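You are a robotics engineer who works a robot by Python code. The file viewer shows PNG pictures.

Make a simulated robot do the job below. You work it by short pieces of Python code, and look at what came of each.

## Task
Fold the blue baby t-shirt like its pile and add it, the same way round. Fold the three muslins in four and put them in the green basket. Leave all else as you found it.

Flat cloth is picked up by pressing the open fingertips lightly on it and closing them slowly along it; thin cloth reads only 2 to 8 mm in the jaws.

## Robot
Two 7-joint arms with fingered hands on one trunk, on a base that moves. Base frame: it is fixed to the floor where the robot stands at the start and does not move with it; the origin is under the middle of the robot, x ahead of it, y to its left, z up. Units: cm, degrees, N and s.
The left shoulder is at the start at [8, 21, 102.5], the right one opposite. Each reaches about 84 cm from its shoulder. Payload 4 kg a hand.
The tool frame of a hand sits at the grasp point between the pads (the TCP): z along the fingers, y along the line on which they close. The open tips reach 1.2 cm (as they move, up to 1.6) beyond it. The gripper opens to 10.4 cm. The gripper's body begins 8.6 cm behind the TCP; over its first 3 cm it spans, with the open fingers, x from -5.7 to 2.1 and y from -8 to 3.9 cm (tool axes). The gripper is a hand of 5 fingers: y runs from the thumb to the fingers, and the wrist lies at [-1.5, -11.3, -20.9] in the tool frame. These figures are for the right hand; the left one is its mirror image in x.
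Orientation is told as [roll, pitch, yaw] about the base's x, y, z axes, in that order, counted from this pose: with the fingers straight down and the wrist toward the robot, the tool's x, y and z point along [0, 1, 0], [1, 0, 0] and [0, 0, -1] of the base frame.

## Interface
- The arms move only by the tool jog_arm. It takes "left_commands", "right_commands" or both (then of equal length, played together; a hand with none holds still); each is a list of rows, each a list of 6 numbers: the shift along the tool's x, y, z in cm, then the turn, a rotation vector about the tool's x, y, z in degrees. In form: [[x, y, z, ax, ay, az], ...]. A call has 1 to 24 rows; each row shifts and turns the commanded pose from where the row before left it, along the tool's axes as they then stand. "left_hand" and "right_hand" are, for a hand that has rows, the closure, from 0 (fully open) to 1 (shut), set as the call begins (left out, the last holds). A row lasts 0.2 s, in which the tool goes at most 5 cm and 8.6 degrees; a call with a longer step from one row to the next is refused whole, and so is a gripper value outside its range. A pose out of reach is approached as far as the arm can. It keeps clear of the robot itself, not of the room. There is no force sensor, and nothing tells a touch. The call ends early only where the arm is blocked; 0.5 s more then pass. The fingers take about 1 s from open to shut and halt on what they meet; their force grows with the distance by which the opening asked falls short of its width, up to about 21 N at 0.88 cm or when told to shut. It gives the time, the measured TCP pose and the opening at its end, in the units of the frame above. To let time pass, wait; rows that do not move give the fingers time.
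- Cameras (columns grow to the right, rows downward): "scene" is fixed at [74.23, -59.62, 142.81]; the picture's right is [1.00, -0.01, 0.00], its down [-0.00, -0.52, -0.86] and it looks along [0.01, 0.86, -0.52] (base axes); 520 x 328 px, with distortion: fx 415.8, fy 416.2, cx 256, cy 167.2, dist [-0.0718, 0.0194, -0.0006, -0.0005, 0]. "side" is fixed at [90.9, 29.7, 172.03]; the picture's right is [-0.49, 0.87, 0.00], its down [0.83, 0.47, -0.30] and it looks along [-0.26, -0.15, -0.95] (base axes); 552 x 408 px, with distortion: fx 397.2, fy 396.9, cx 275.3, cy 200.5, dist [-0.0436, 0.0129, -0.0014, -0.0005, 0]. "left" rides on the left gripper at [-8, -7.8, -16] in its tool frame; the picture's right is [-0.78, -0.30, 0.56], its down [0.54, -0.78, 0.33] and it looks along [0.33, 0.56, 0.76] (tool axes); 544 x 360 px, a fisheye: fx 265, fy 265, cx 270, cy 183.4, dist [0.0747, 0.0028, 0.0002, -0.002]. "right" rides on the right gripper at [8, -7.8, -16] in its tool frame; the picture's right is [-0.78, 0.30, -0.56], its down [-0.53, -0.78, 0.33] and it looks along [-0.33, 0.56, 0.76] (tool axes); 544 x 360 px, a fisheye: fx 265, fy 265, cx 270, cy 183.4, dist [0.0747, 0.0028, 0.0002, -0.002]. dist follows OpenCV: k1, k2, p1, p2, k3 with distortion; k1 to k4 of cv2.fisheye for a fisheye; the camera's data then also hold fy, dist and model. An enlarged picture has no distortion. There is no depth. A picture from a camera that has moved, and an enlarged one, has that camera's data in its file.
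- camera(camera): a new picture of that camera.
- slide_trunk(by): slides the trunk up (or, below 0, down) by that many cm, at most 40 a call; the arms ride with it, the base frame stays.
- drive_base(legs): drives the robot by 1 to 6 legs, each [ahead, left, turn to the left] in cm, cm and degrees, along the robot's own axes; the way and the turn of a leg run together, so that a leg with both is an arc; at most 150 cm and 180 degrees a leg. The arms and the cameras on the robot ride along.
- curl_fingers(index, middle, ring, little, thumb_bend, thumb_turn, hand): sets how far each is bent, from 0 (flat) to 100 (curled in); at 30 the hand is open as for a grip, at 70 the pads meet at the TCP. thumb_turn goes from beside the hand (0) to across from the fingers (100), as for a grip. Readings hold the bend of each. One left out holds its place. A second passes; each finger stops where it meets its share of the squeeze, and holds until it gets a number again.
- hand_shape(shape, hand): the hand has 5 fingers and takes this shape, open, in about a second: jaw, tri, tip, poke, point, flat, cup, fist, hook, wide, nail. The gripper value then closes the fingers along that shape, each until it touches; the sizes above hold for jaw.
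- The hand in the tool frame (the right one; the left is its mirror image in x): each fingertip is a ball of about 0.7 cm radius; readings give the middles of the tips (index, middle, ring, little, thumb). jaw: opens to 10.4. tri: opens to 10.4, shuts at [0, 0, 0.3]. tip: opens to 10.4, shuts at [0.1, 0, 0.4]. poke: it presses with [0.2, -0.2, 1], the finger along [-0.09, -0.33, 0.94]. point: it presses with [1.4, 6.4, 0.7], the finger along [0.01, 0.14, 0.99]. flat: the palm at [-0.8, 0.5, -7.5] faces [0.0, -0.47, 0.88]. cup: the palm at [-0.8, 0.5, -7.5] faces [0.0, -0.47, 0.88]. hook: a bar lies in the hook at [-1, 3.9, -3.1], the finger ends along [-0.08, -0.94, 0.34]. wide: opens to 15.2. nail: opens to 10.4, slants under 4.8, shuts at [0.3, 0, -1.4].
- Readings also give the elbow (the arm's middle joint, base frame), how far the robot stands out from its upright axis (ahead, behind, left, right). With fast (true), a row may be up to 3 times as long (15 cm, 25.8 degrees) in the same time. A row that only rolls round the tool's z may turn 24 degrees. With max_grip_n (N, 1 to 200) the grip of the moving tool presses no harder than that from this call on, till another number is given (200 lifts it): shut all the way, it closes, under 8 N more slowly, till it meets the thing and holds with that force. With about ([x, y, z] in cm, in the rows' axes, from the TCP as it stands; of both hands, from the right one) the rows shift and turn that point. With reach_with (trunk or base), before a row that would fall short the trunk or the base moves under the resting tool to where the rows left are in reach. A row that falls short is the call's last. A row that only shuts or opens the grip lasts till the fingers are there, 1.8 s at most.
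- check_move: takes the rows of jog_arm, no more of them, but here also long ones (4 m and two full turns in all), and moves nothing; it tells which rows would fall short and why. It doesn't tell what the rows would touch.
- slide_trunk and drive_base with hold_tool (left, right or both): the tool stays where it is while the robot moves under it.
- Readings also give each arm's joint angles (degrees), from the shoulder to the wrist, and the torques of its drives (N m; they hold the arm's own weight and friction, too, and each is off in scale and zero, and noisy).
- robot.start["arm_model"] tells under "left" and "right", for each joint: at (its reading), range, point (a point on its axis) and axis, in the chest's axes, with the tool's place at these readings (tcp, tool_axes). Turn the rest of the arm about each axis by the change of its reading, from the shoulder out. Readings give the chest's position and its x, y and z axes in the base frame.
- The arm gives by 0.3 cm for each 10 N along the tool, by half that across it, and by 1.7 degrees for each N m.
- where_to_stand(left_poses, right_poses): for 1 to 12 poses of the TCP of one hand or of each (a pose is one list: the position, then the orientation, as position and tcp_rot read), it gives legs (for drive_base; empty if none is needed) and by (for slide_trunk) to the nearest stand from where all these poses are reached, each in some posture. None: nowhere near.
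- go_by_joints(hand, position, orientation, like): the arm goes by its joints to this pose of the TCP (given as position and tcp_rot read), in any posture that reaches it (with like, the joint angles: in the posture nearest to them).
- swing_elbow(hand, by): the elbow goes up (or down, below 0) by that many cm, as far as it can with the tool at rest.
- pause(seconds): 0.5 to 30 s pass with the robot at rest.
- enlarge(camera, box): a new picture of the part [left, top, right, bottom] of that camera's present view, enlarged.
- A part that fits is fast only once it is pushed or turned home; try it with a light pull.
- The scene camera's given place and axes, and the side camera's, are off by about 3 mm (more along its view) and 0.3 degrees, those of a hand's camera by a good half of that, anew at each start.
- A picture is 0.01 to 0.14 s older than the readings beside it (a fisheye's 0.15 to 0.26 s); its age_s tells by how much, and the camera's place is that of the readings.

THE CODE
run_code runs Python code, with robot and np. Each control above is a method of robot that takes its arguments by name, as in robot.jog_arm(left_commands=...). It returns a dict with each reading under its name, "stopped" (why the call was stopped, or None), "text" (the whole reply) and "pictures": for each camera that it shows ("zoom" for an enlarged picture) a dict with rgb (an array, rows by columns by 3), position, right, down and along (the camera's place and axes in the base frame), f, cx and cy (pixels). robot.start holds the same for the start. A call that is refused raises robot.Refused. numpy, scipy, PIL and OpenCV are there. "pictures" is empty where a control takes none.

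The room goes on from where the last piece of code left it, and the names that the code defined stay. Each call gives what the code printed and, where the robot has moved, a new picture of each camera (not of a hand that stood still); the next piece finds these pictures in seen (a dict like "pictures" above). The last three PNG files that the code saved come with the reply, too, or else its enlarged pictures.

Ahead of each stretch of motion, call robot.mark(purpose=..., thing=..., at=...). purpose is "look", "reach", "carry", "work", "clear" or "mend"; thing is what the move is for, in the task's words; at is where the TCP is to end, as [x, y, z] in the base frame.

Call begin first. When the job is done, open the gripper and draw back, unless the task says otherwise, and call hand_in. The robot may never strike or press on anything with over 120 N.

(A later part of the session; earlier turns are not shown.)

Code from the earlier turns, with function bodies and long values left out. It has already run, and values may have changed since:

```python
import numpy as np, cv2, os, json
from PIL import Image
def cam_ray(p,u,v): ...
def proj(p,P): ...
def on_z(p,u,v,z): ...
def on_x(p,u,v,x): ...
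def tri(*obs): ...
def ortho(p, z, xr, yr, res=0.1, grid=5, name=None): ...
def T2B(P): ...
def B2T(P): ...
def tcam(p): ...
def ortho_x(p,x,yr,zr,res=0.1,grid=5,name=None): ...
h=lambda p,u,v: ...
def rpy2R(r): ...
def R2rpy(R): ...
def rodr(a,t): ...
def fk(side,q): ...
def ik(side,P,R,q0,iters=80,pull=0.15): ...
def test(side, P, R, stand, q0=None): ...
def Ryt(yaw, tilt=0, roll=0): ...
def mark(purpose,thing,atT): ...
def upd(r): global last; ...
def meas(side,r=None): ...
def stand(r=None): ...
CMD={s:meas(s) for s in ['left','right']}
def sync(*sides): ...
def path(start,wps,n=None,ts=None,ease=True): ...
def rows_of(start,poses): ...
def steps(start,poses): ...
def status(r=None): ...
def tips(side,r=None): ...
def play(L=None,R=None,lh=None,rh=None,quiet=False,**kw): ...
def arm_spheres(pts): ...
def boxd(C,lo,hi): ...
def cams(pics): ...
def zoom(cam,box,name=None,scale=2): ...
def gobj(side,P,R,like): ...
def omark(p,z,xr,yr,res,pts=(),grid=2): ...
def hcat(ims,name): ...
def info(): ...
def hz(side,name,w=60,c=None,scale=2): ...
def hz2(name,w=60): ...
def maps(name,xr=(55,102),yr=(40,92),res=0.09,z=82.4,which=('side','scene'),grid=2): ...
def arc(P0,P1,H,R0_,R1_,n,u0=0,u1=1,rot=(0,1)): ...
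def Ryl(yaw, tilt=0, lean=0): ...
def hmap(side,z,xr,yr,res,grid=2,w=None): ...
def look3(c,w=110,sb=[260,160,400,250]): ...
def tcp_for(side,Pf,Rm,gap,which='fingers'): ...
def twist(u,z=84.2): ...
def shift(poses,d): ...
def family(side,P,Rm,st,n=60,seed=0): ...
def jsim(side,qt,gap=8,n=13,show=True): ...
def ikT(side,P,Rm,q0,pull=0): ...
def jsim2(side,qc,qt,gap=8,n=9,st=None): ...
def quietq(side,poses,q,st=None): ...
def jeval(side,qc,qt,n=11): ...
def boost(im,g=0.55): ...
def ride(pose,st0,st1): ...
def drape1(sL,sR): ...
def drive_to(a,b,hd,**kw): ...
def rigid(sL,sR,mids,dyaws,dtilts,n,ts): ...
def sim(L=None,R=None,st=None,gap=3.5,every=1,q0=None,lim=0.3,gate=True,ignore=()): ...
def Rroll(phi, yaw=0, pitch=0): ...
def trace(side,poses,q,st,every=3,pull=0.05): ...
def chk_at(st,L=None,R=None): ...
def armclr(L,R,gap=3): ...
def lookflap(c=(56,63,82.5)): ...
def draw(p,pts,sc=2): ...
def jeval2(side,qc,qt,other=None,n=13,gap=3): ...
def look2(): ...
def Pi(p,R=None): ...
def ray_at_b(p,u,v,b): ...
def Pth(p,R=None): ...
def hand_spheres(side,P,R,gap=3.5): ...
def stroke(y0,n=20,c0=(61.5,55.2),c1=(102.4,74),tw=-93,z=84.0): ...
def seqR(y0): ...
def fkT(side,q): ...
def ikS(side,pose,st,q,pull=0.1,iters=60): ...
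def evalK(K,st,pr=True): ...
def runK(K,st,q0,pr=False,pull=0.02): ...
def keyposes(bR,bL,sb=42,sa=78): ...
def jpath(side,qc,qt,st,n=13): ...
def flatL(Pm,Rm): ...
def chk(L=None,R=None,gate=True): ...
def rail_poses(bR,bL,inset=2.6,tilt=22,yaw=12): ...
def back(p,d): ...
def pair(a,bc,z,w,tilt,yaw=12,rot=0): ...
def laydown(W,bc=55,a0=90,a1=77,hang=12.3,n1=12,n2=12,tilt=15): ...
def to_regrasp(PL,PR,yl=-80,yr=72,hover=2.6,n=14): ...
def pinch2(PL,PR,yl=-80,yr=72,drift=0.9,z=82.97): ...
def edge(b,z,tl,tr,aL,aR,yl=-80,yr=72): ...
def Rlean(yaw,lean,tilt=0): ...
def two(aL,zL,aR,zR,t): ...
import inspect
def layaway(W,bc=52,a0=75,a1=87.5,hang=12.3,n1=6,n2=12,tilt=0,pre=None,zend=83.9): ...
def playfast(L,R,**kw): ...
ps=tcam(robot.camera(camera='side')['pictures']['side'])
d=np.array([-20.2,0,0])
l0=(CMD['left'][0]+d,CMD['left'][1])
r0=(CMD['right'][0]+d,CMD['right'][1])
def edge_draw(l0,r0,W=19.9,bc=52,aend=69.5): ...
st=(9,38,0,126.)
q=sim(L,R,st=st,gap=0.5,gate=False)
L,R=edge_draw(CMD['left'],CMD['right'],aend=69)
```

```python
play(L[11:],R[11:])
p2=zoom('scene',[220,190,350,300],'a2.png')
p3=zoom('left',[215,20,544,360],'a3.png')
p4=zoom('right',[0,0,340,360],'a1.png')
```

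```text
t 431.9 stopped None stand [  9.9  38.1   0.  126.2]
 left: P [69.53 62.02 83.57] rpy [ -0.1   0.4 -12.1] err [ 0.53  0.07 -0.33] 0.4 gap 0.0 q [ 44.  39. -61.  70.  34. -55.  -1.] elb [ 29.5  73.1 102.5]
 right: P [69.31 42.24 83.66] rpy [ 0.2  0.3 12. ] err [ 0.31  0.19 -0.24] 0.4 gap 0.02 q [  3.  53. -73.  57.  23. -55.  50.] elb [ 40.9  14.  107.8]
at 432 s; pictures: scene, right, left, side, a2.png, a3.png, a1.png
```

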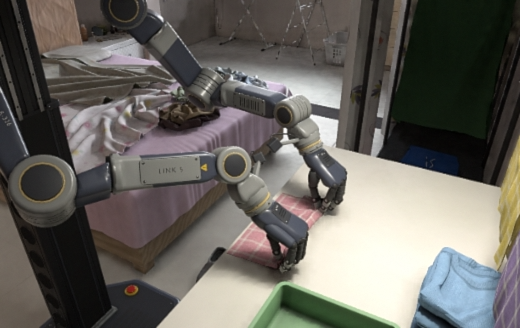

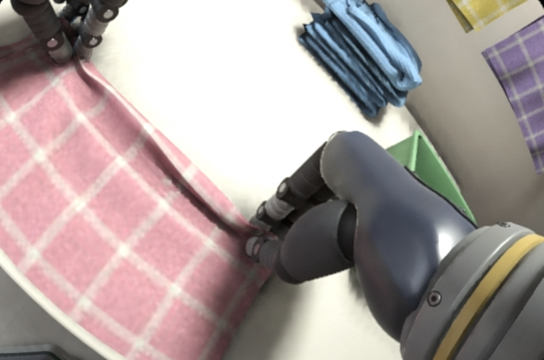

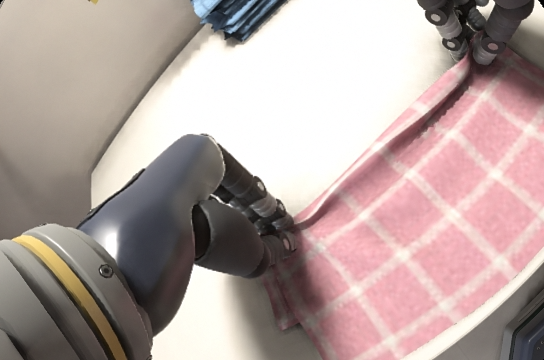

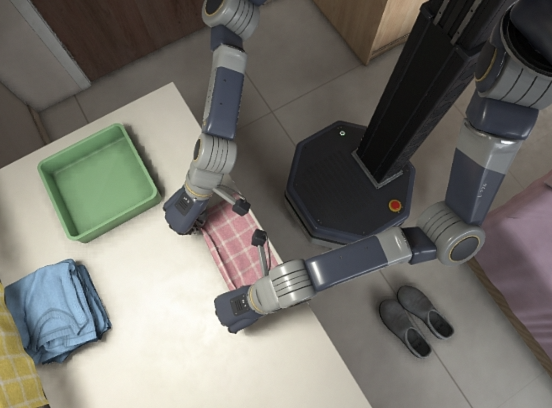

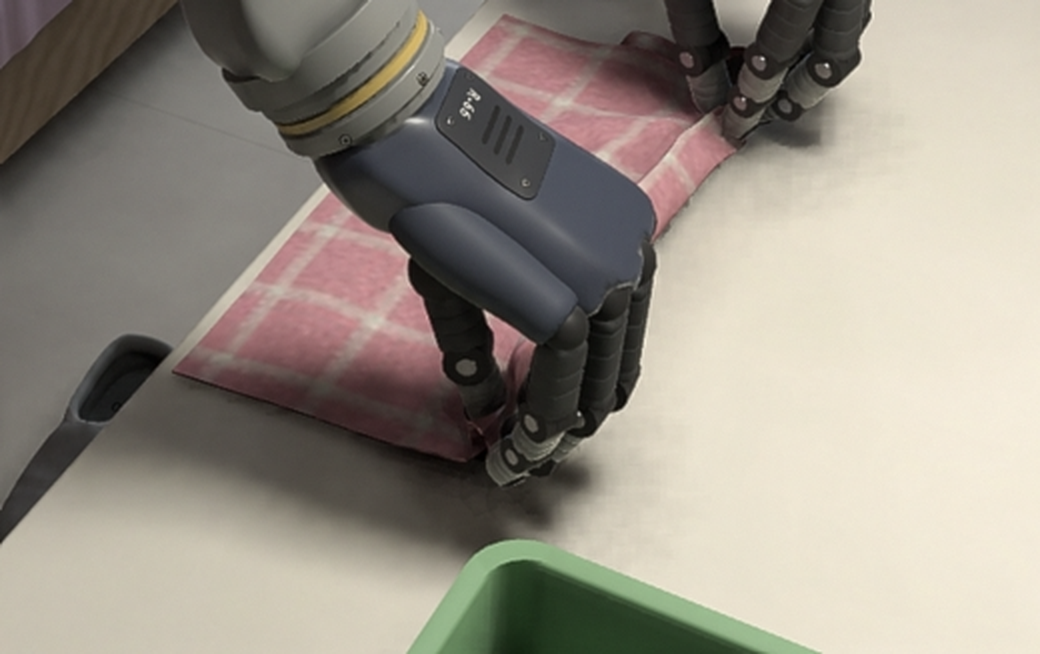

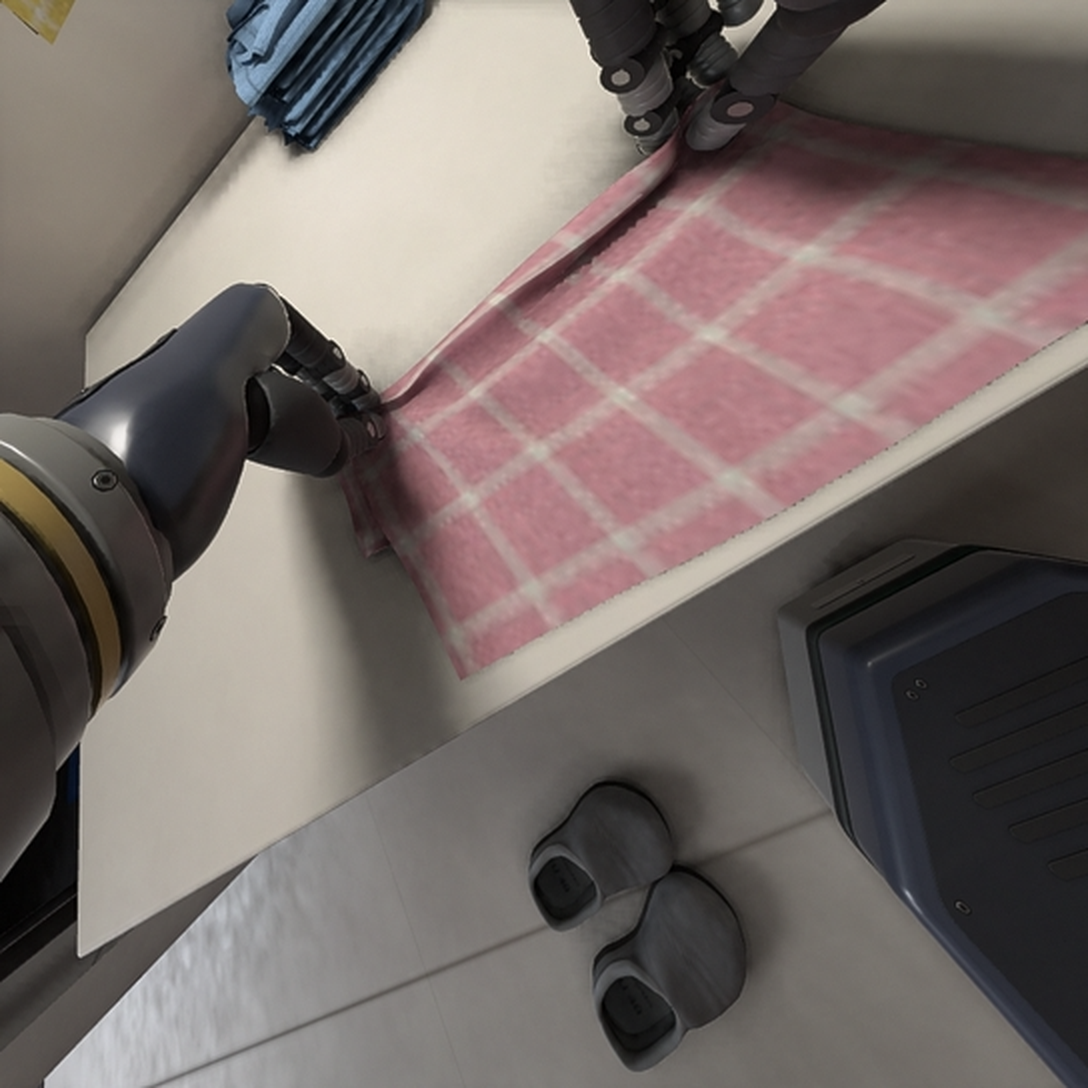

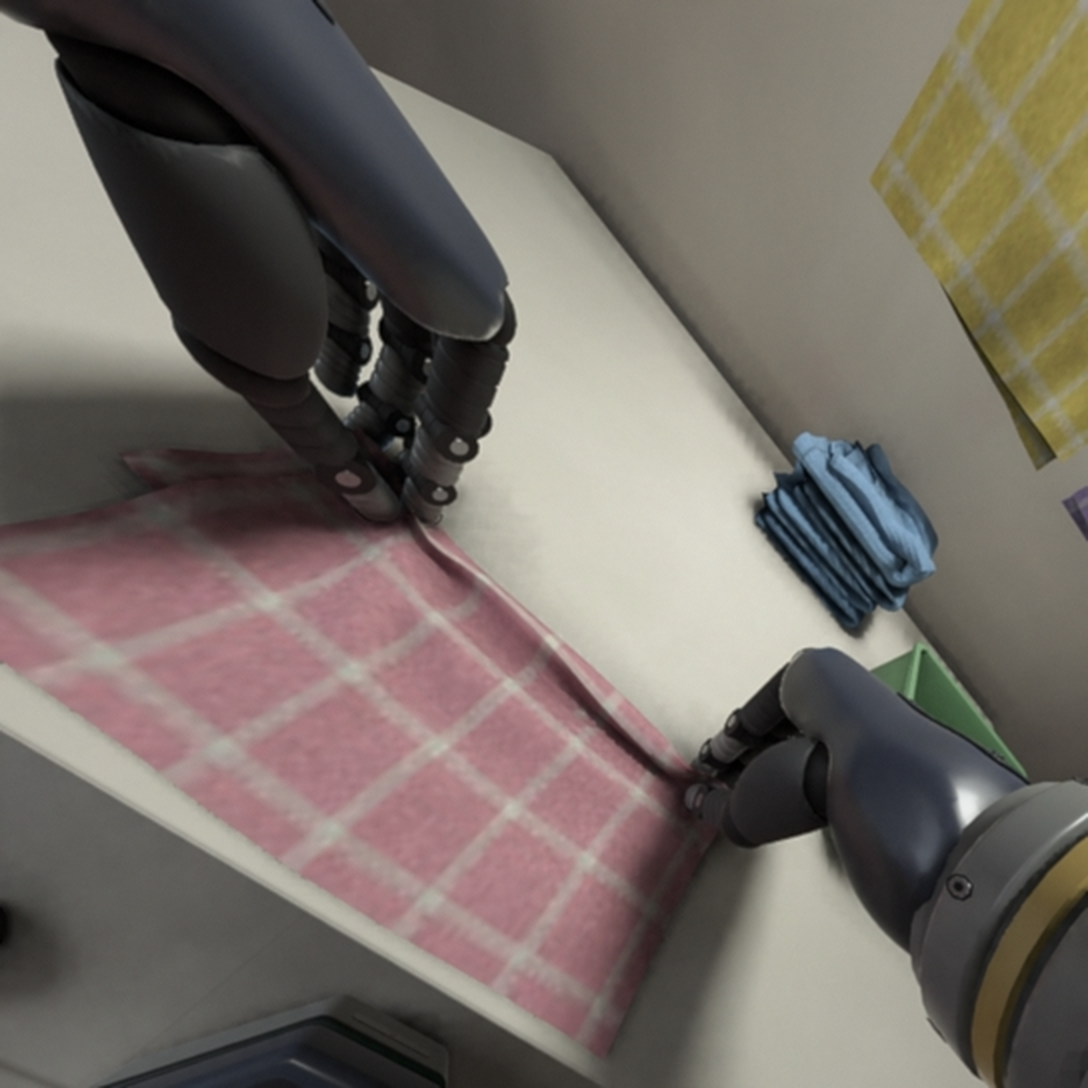

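```python
print('bottom L corner',tri(h(p3,370,558),h(p4,123,460)))
p5=zoom('left',[240,215,360,335],'a3.png')
p6=zoom('right',[0,50,120,170],'a1.png')
ps=zoom('side',[170,180,300,310])
im=np.hstack([ortho(p3,82.4,(52,76),(36,70),0.05,2),ortho(p4,82.4,(52,76),(36,70),0.05,2)]); Image.fromarray(im).save('o.png')
```

```text
bottom L corner (array([63.6, 65.5, 83.2]), [0.06, 0.06])
at 432 s; pictures: a3.png, a1.png, o.png
```

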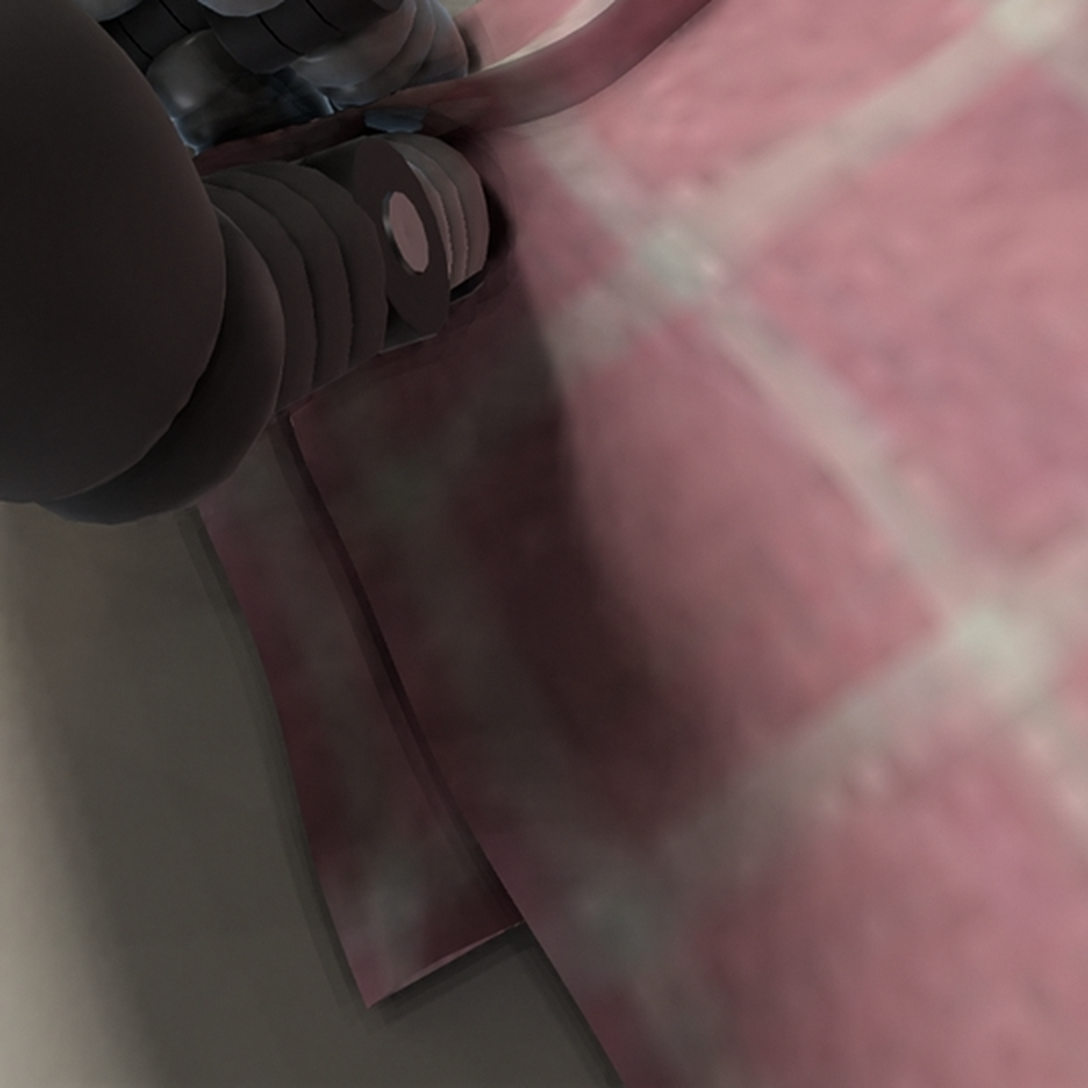

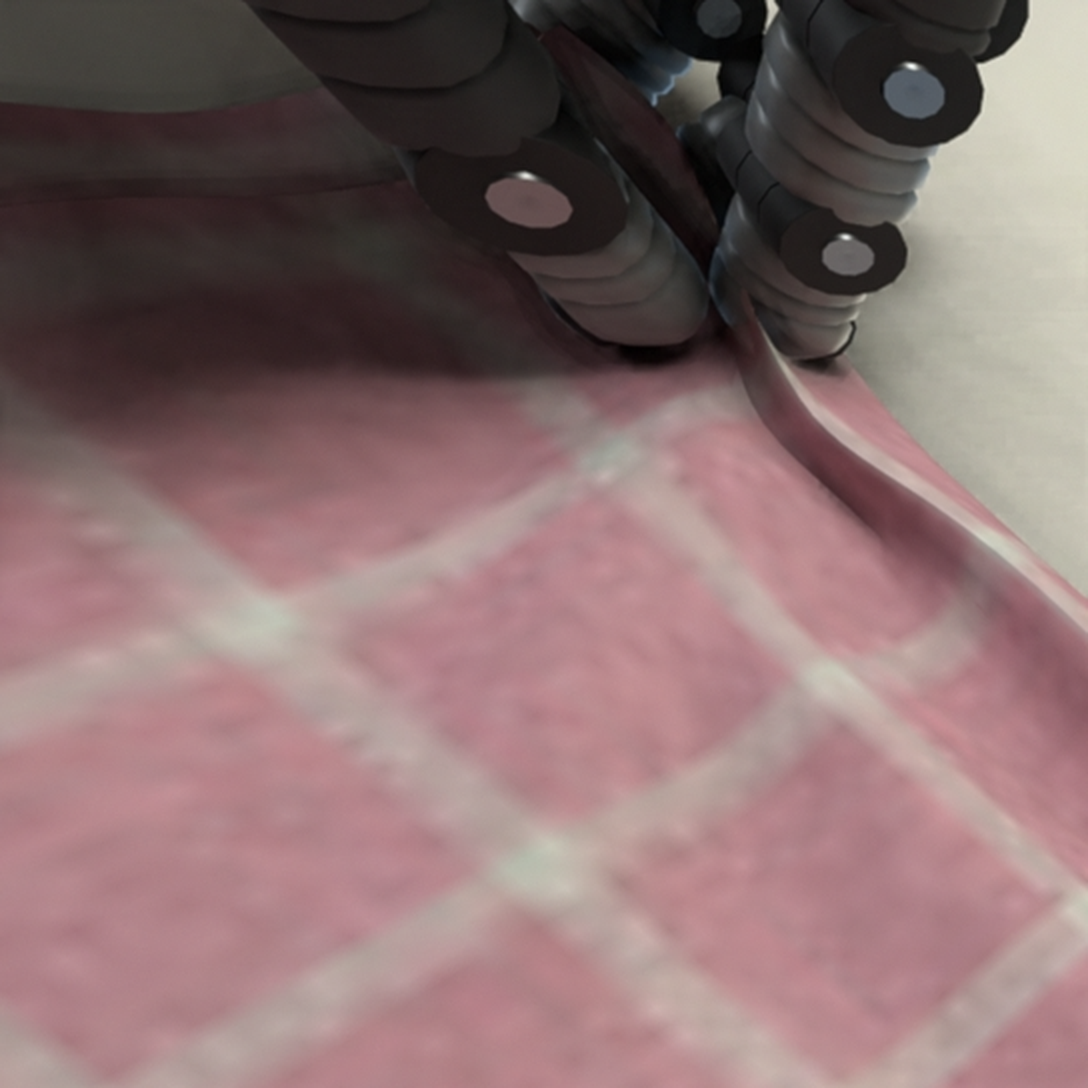

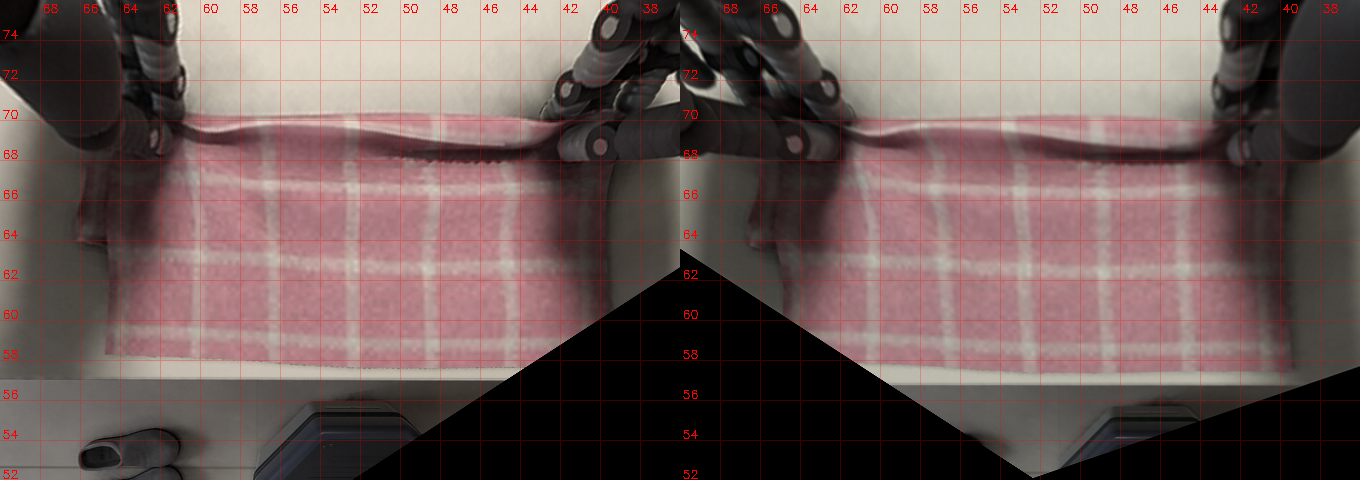

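```python
sync()
l0,r0=CMD['left'],CMD['right']
eL=(np.array([70.3,52.4,85.6]),Ryt(-80,0)); eR=(np.array([61.2,52.4,85.6]),Ryt(72,0))
off=[(0.05,0,0.1),(0.25,0,0.35),(0.5,0,0.9),(0.7,0,1.8)]
L=[(l0[0]+np.array(o),l0[1]) for o in off]; R=[(r0[0]+np.array(o),r0[1]) for o in off]
L2=path(L[-1],[((71.5,61,88),Ryt(-30,3)),((71.2,56.5,87.6),Ryt(-62,2)),eL],13); R2=path(R[-1],[((65.5,42.5,88),Ryt(32,3)),((61.2,47.5,87.4),Ryt(60,2)),eR],13)
sim(L+L2,R+R2,gap=6.1); chk(L+L2,R+R2)
mark('clear','pink muslin',L[-1][0])
play(L,R,lh=0.72,rh=0.72,quiet=True)
mark('reach','pink muslin',eL[0])
play(L2,R2,lh=0.42,rh=0.42)
print(tips('left').round(1),tips('right').round(1))
p3=zoom('left',[184,0,544,360],'a3.png')
p4=zoom('right',[0,0,360,360],'a1.png')
p2=zoom('scene',[210,170,350,300],'a2.png')
```

```text
{'left table': (3.7, 0), 'right table': (3.8, 0), 'right basket': (4.2, 0), 'arms': (1.1, 16)} {'left': array([ 21.,  59., -57.,  35.,  84., -72., -81.]), 'right': array([ -3.,  57., -73.,  53.,  69., -48., -26.])}
every row is in reach
t 436.3 stopped None stand [  9.9  38.1   0.  126.2]
 left: P [70.28 52.48 85.71] rpy [  0.3  -0.1 -79.9] err [-0.02  0.08  0.11] 0.3 gap 5.91 q [ 22.  58. -55.  37.  82. -72. -80.] elb [ 40.   69.8 109.2]
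 right: P [61.14 52.28 85.52] rpy [-0.1  0.2 72.2] err [-0.06 -0.12 -0.08] 0.3 gap 5.87 q [ -2.  59. -78.  54.  72. -46. -24.] elb [ 43.   15.9 110.2]
[[70.3 48.7 85.3]
 [72.1 49.1 85.3]
 [73.7 49.3 85.7]
 [75.2 49.4 86.9]
 [69.6 56.2 85.5]] [[61.7 56.  85.2]
 [63.4 55.5 85.1]
 [64.9 55.  85.4]
 [66.5 54.7 86.8]
 [60.  48.6 85.2]]
at 436 s; pictures: scene, right, left, side, a3.png, a1.png, a2.png
```

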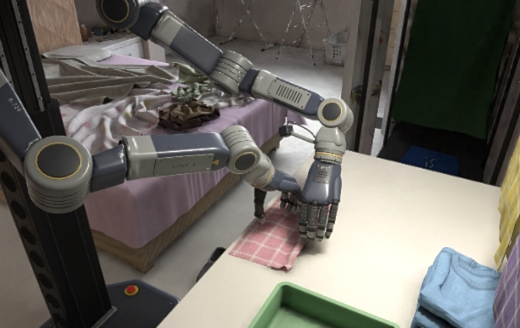

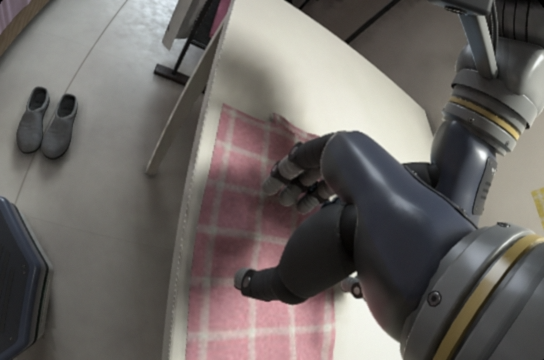

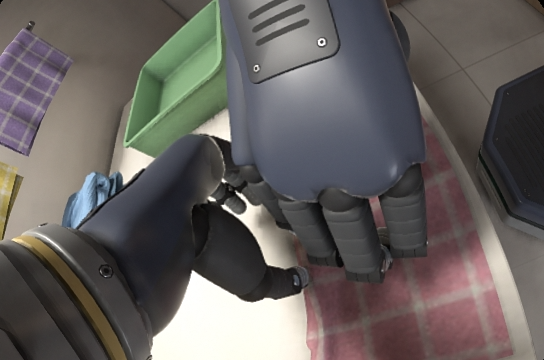

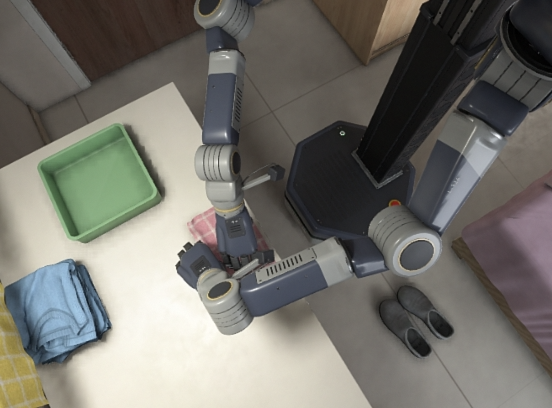

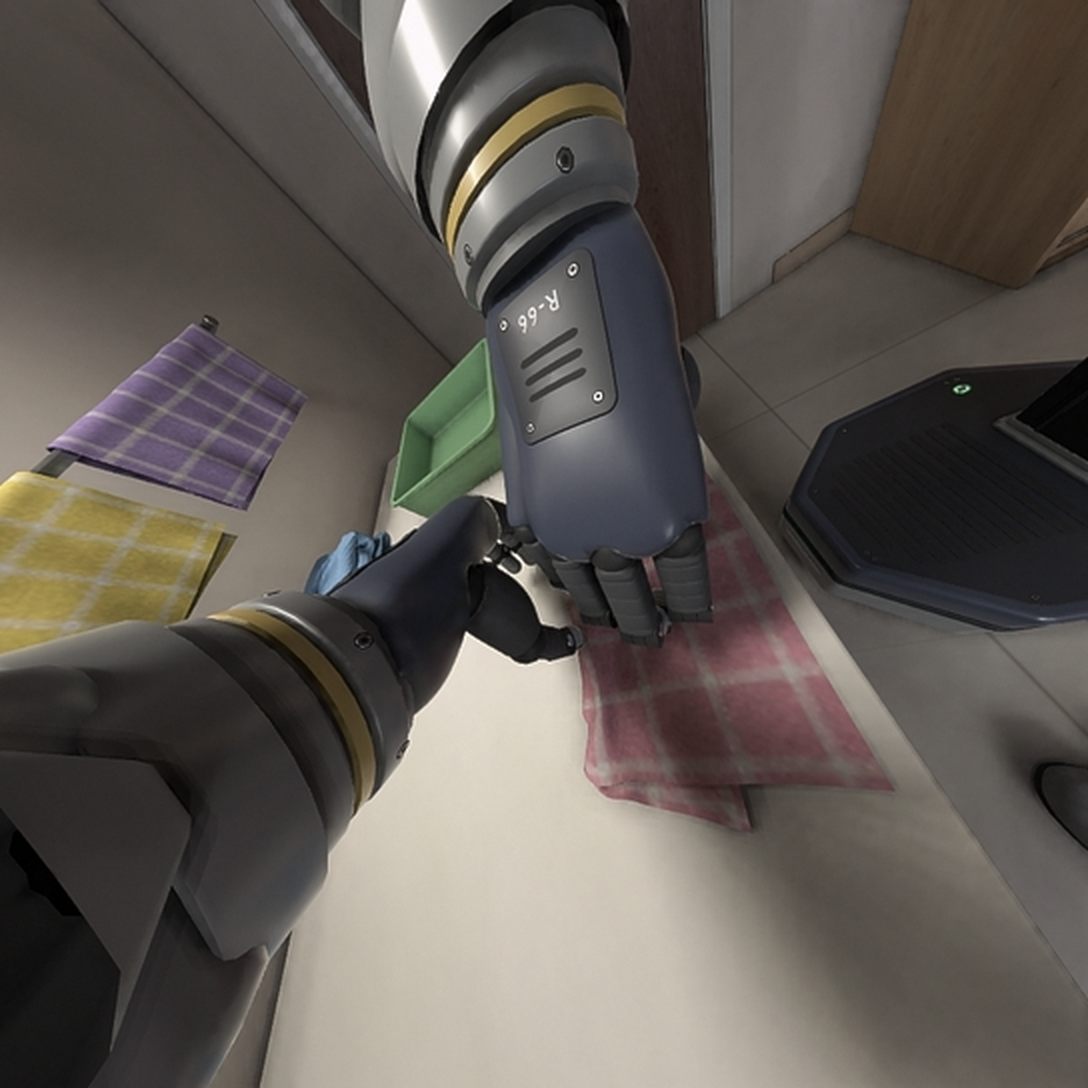

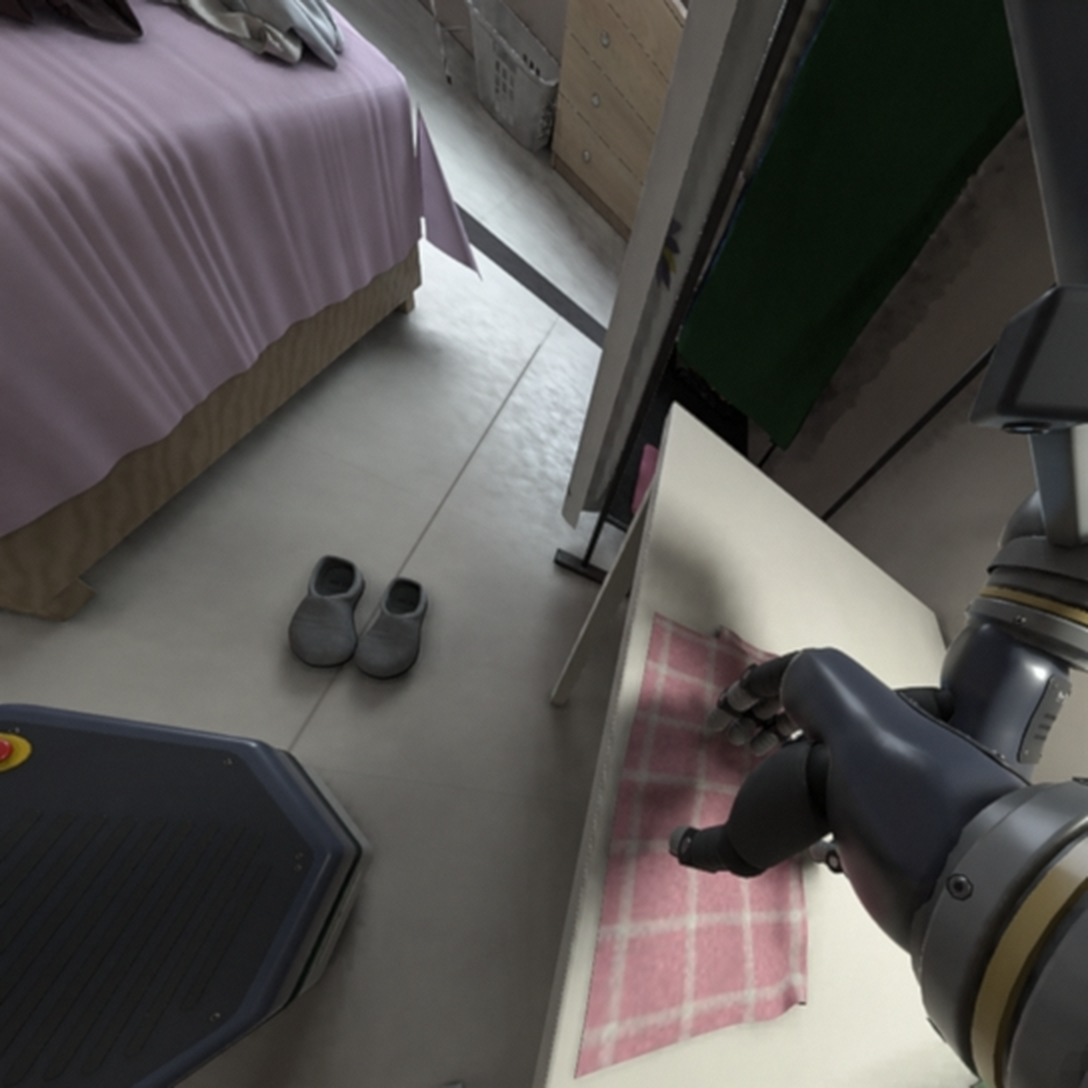

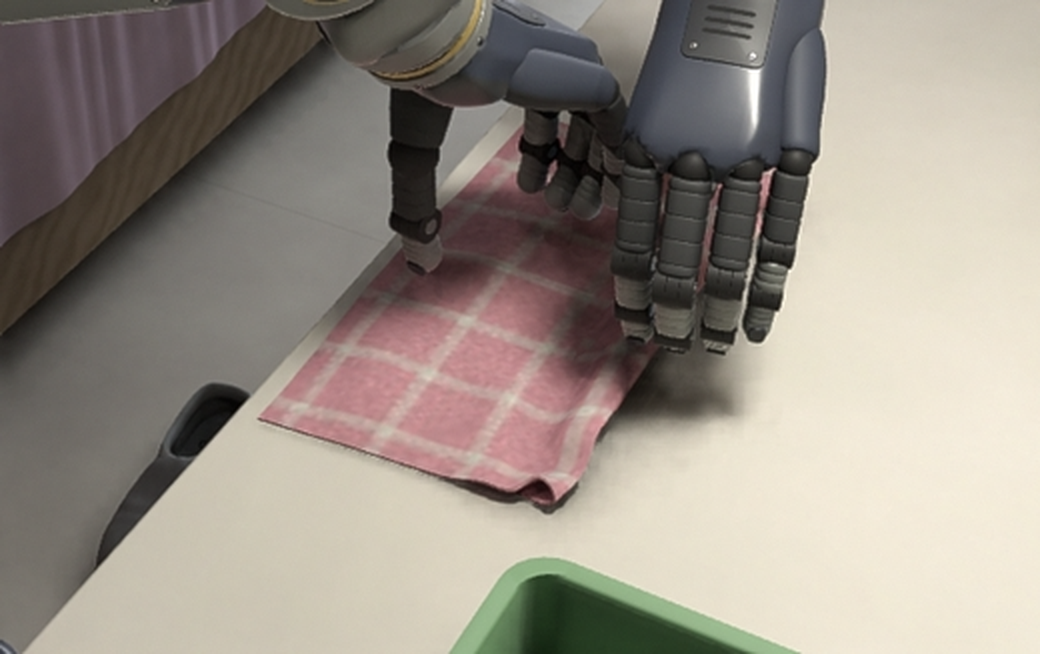

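```python
p5=zoom('left',[300,270,460,360],'a3.png',2.4)
p6=zoom('scene',[235,195,305,280],'a2.png')
im=np.hstack([ortho(p3,82.6,(52,76),(36,70),0.05,2),ortho(p4,82.6,(52,76),(36,70),0.05,2)]); im2=np.hstack([ortho(p2,82.6,(52,76),(36,70),0.05,2),ortho(zoom('side',[170,180,300,310]),82.6,(52,76),(36,70),0.05,2)]); Image.fromarray(np.vstack([im,im2])).save('o.png')
```

```text
at 436 s; pictures: a3.png, a2.png, o.png
```

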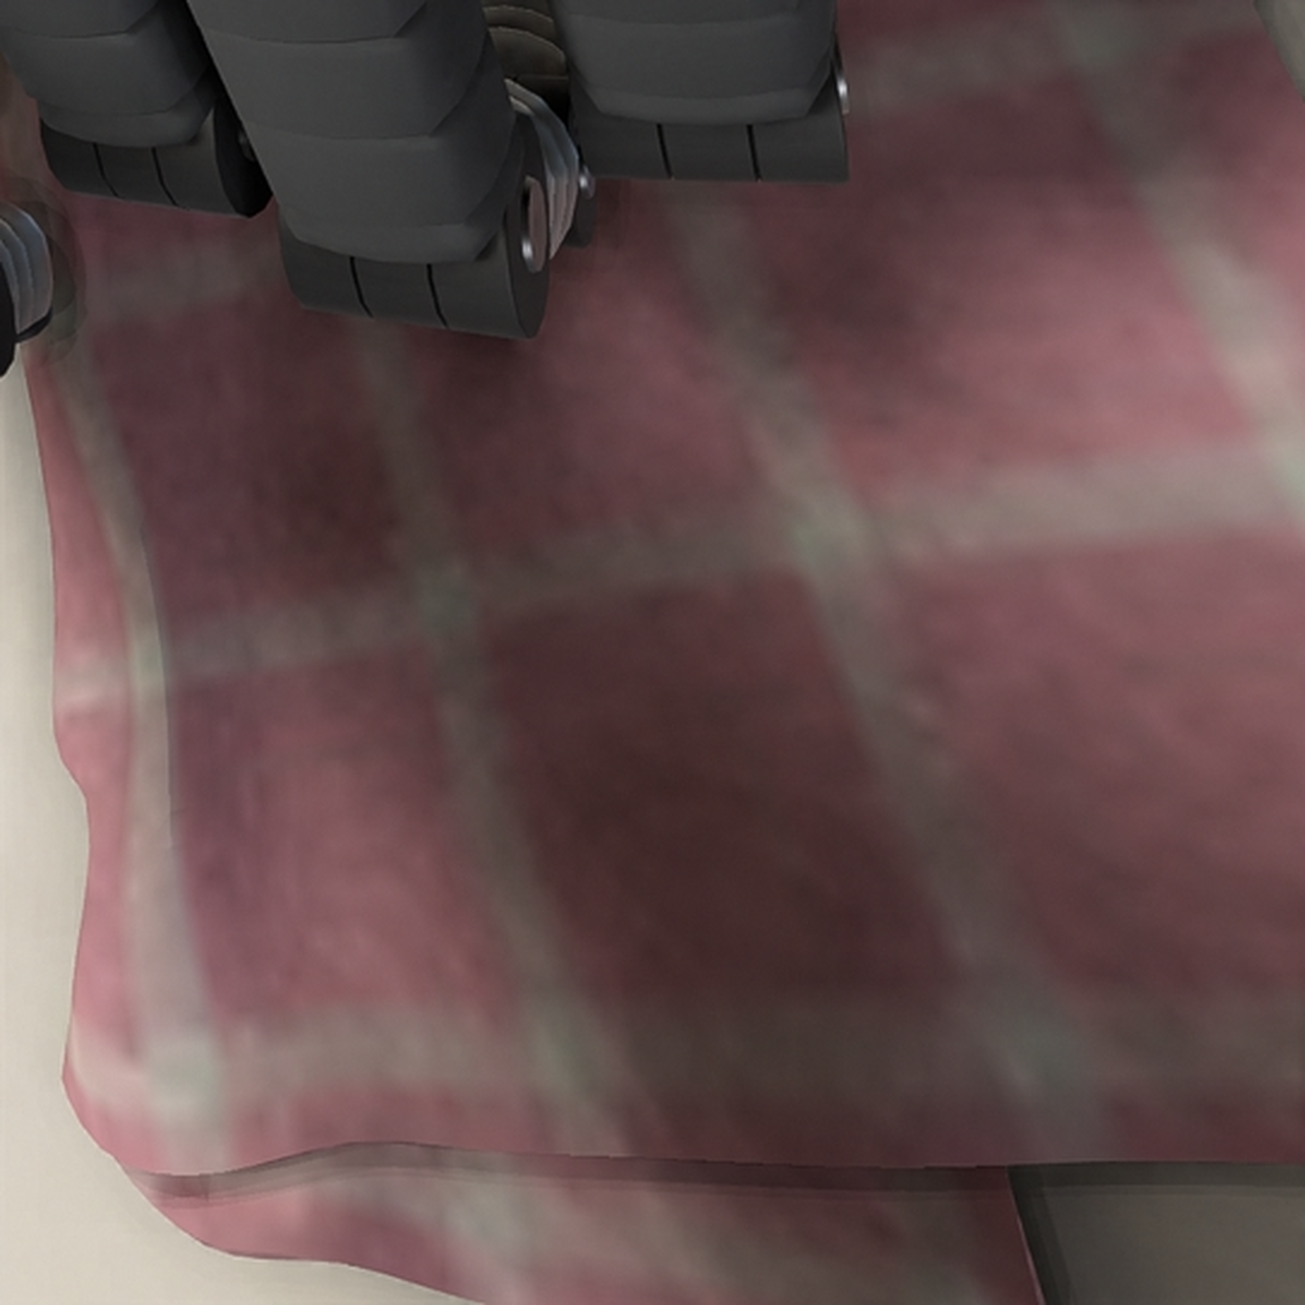

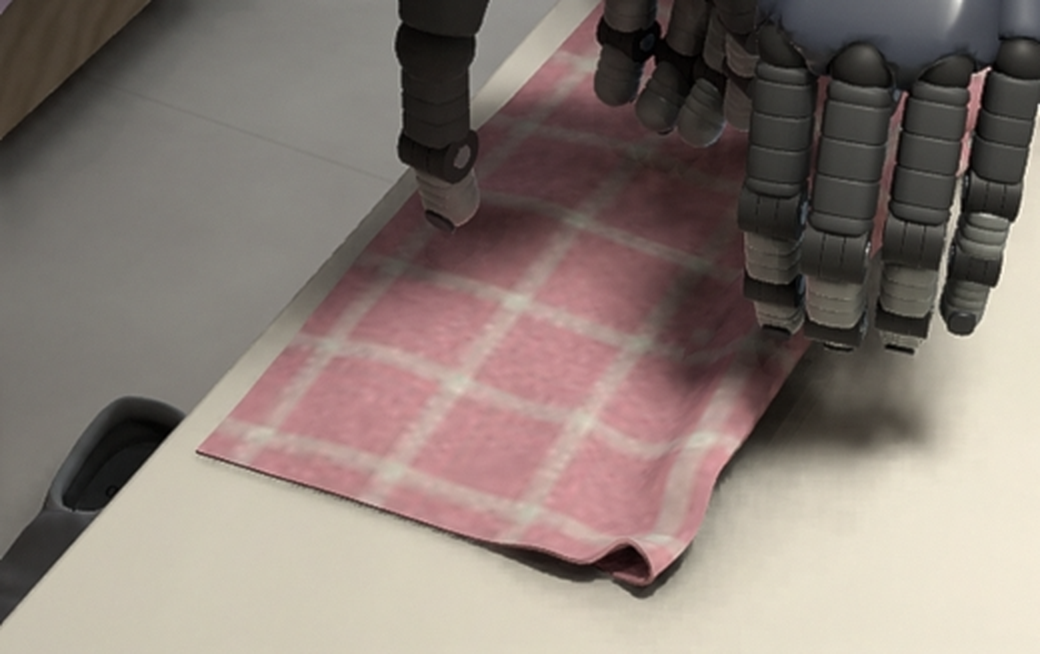

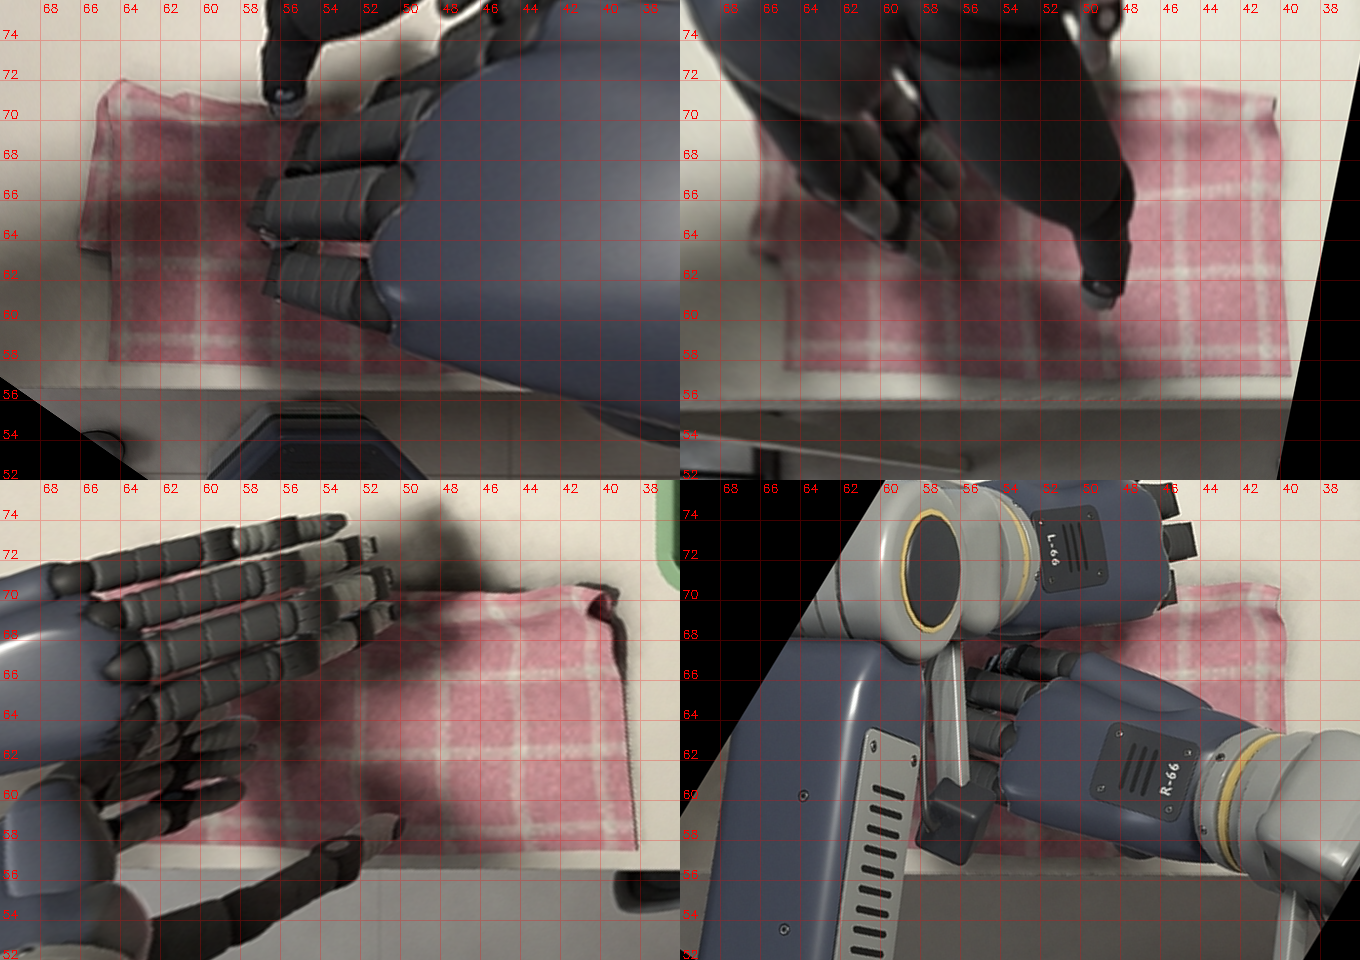

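```python
p5=zoom('left',[330,335,420,360],'a3.png',2)
pl=tcam(robot.camera(camera='left')['pictures']['left'])
im=Image.fromarray(p3['rgb']).crop((280,370,400,430)).resize((1200,600),Image.LANCZOS); im.save('a1.png')
p6=zoom('right',[215,95,295,155],'a2.png',2)
```

```text
at 436 s; pictures: a3.png, a1.png, a2.png
```

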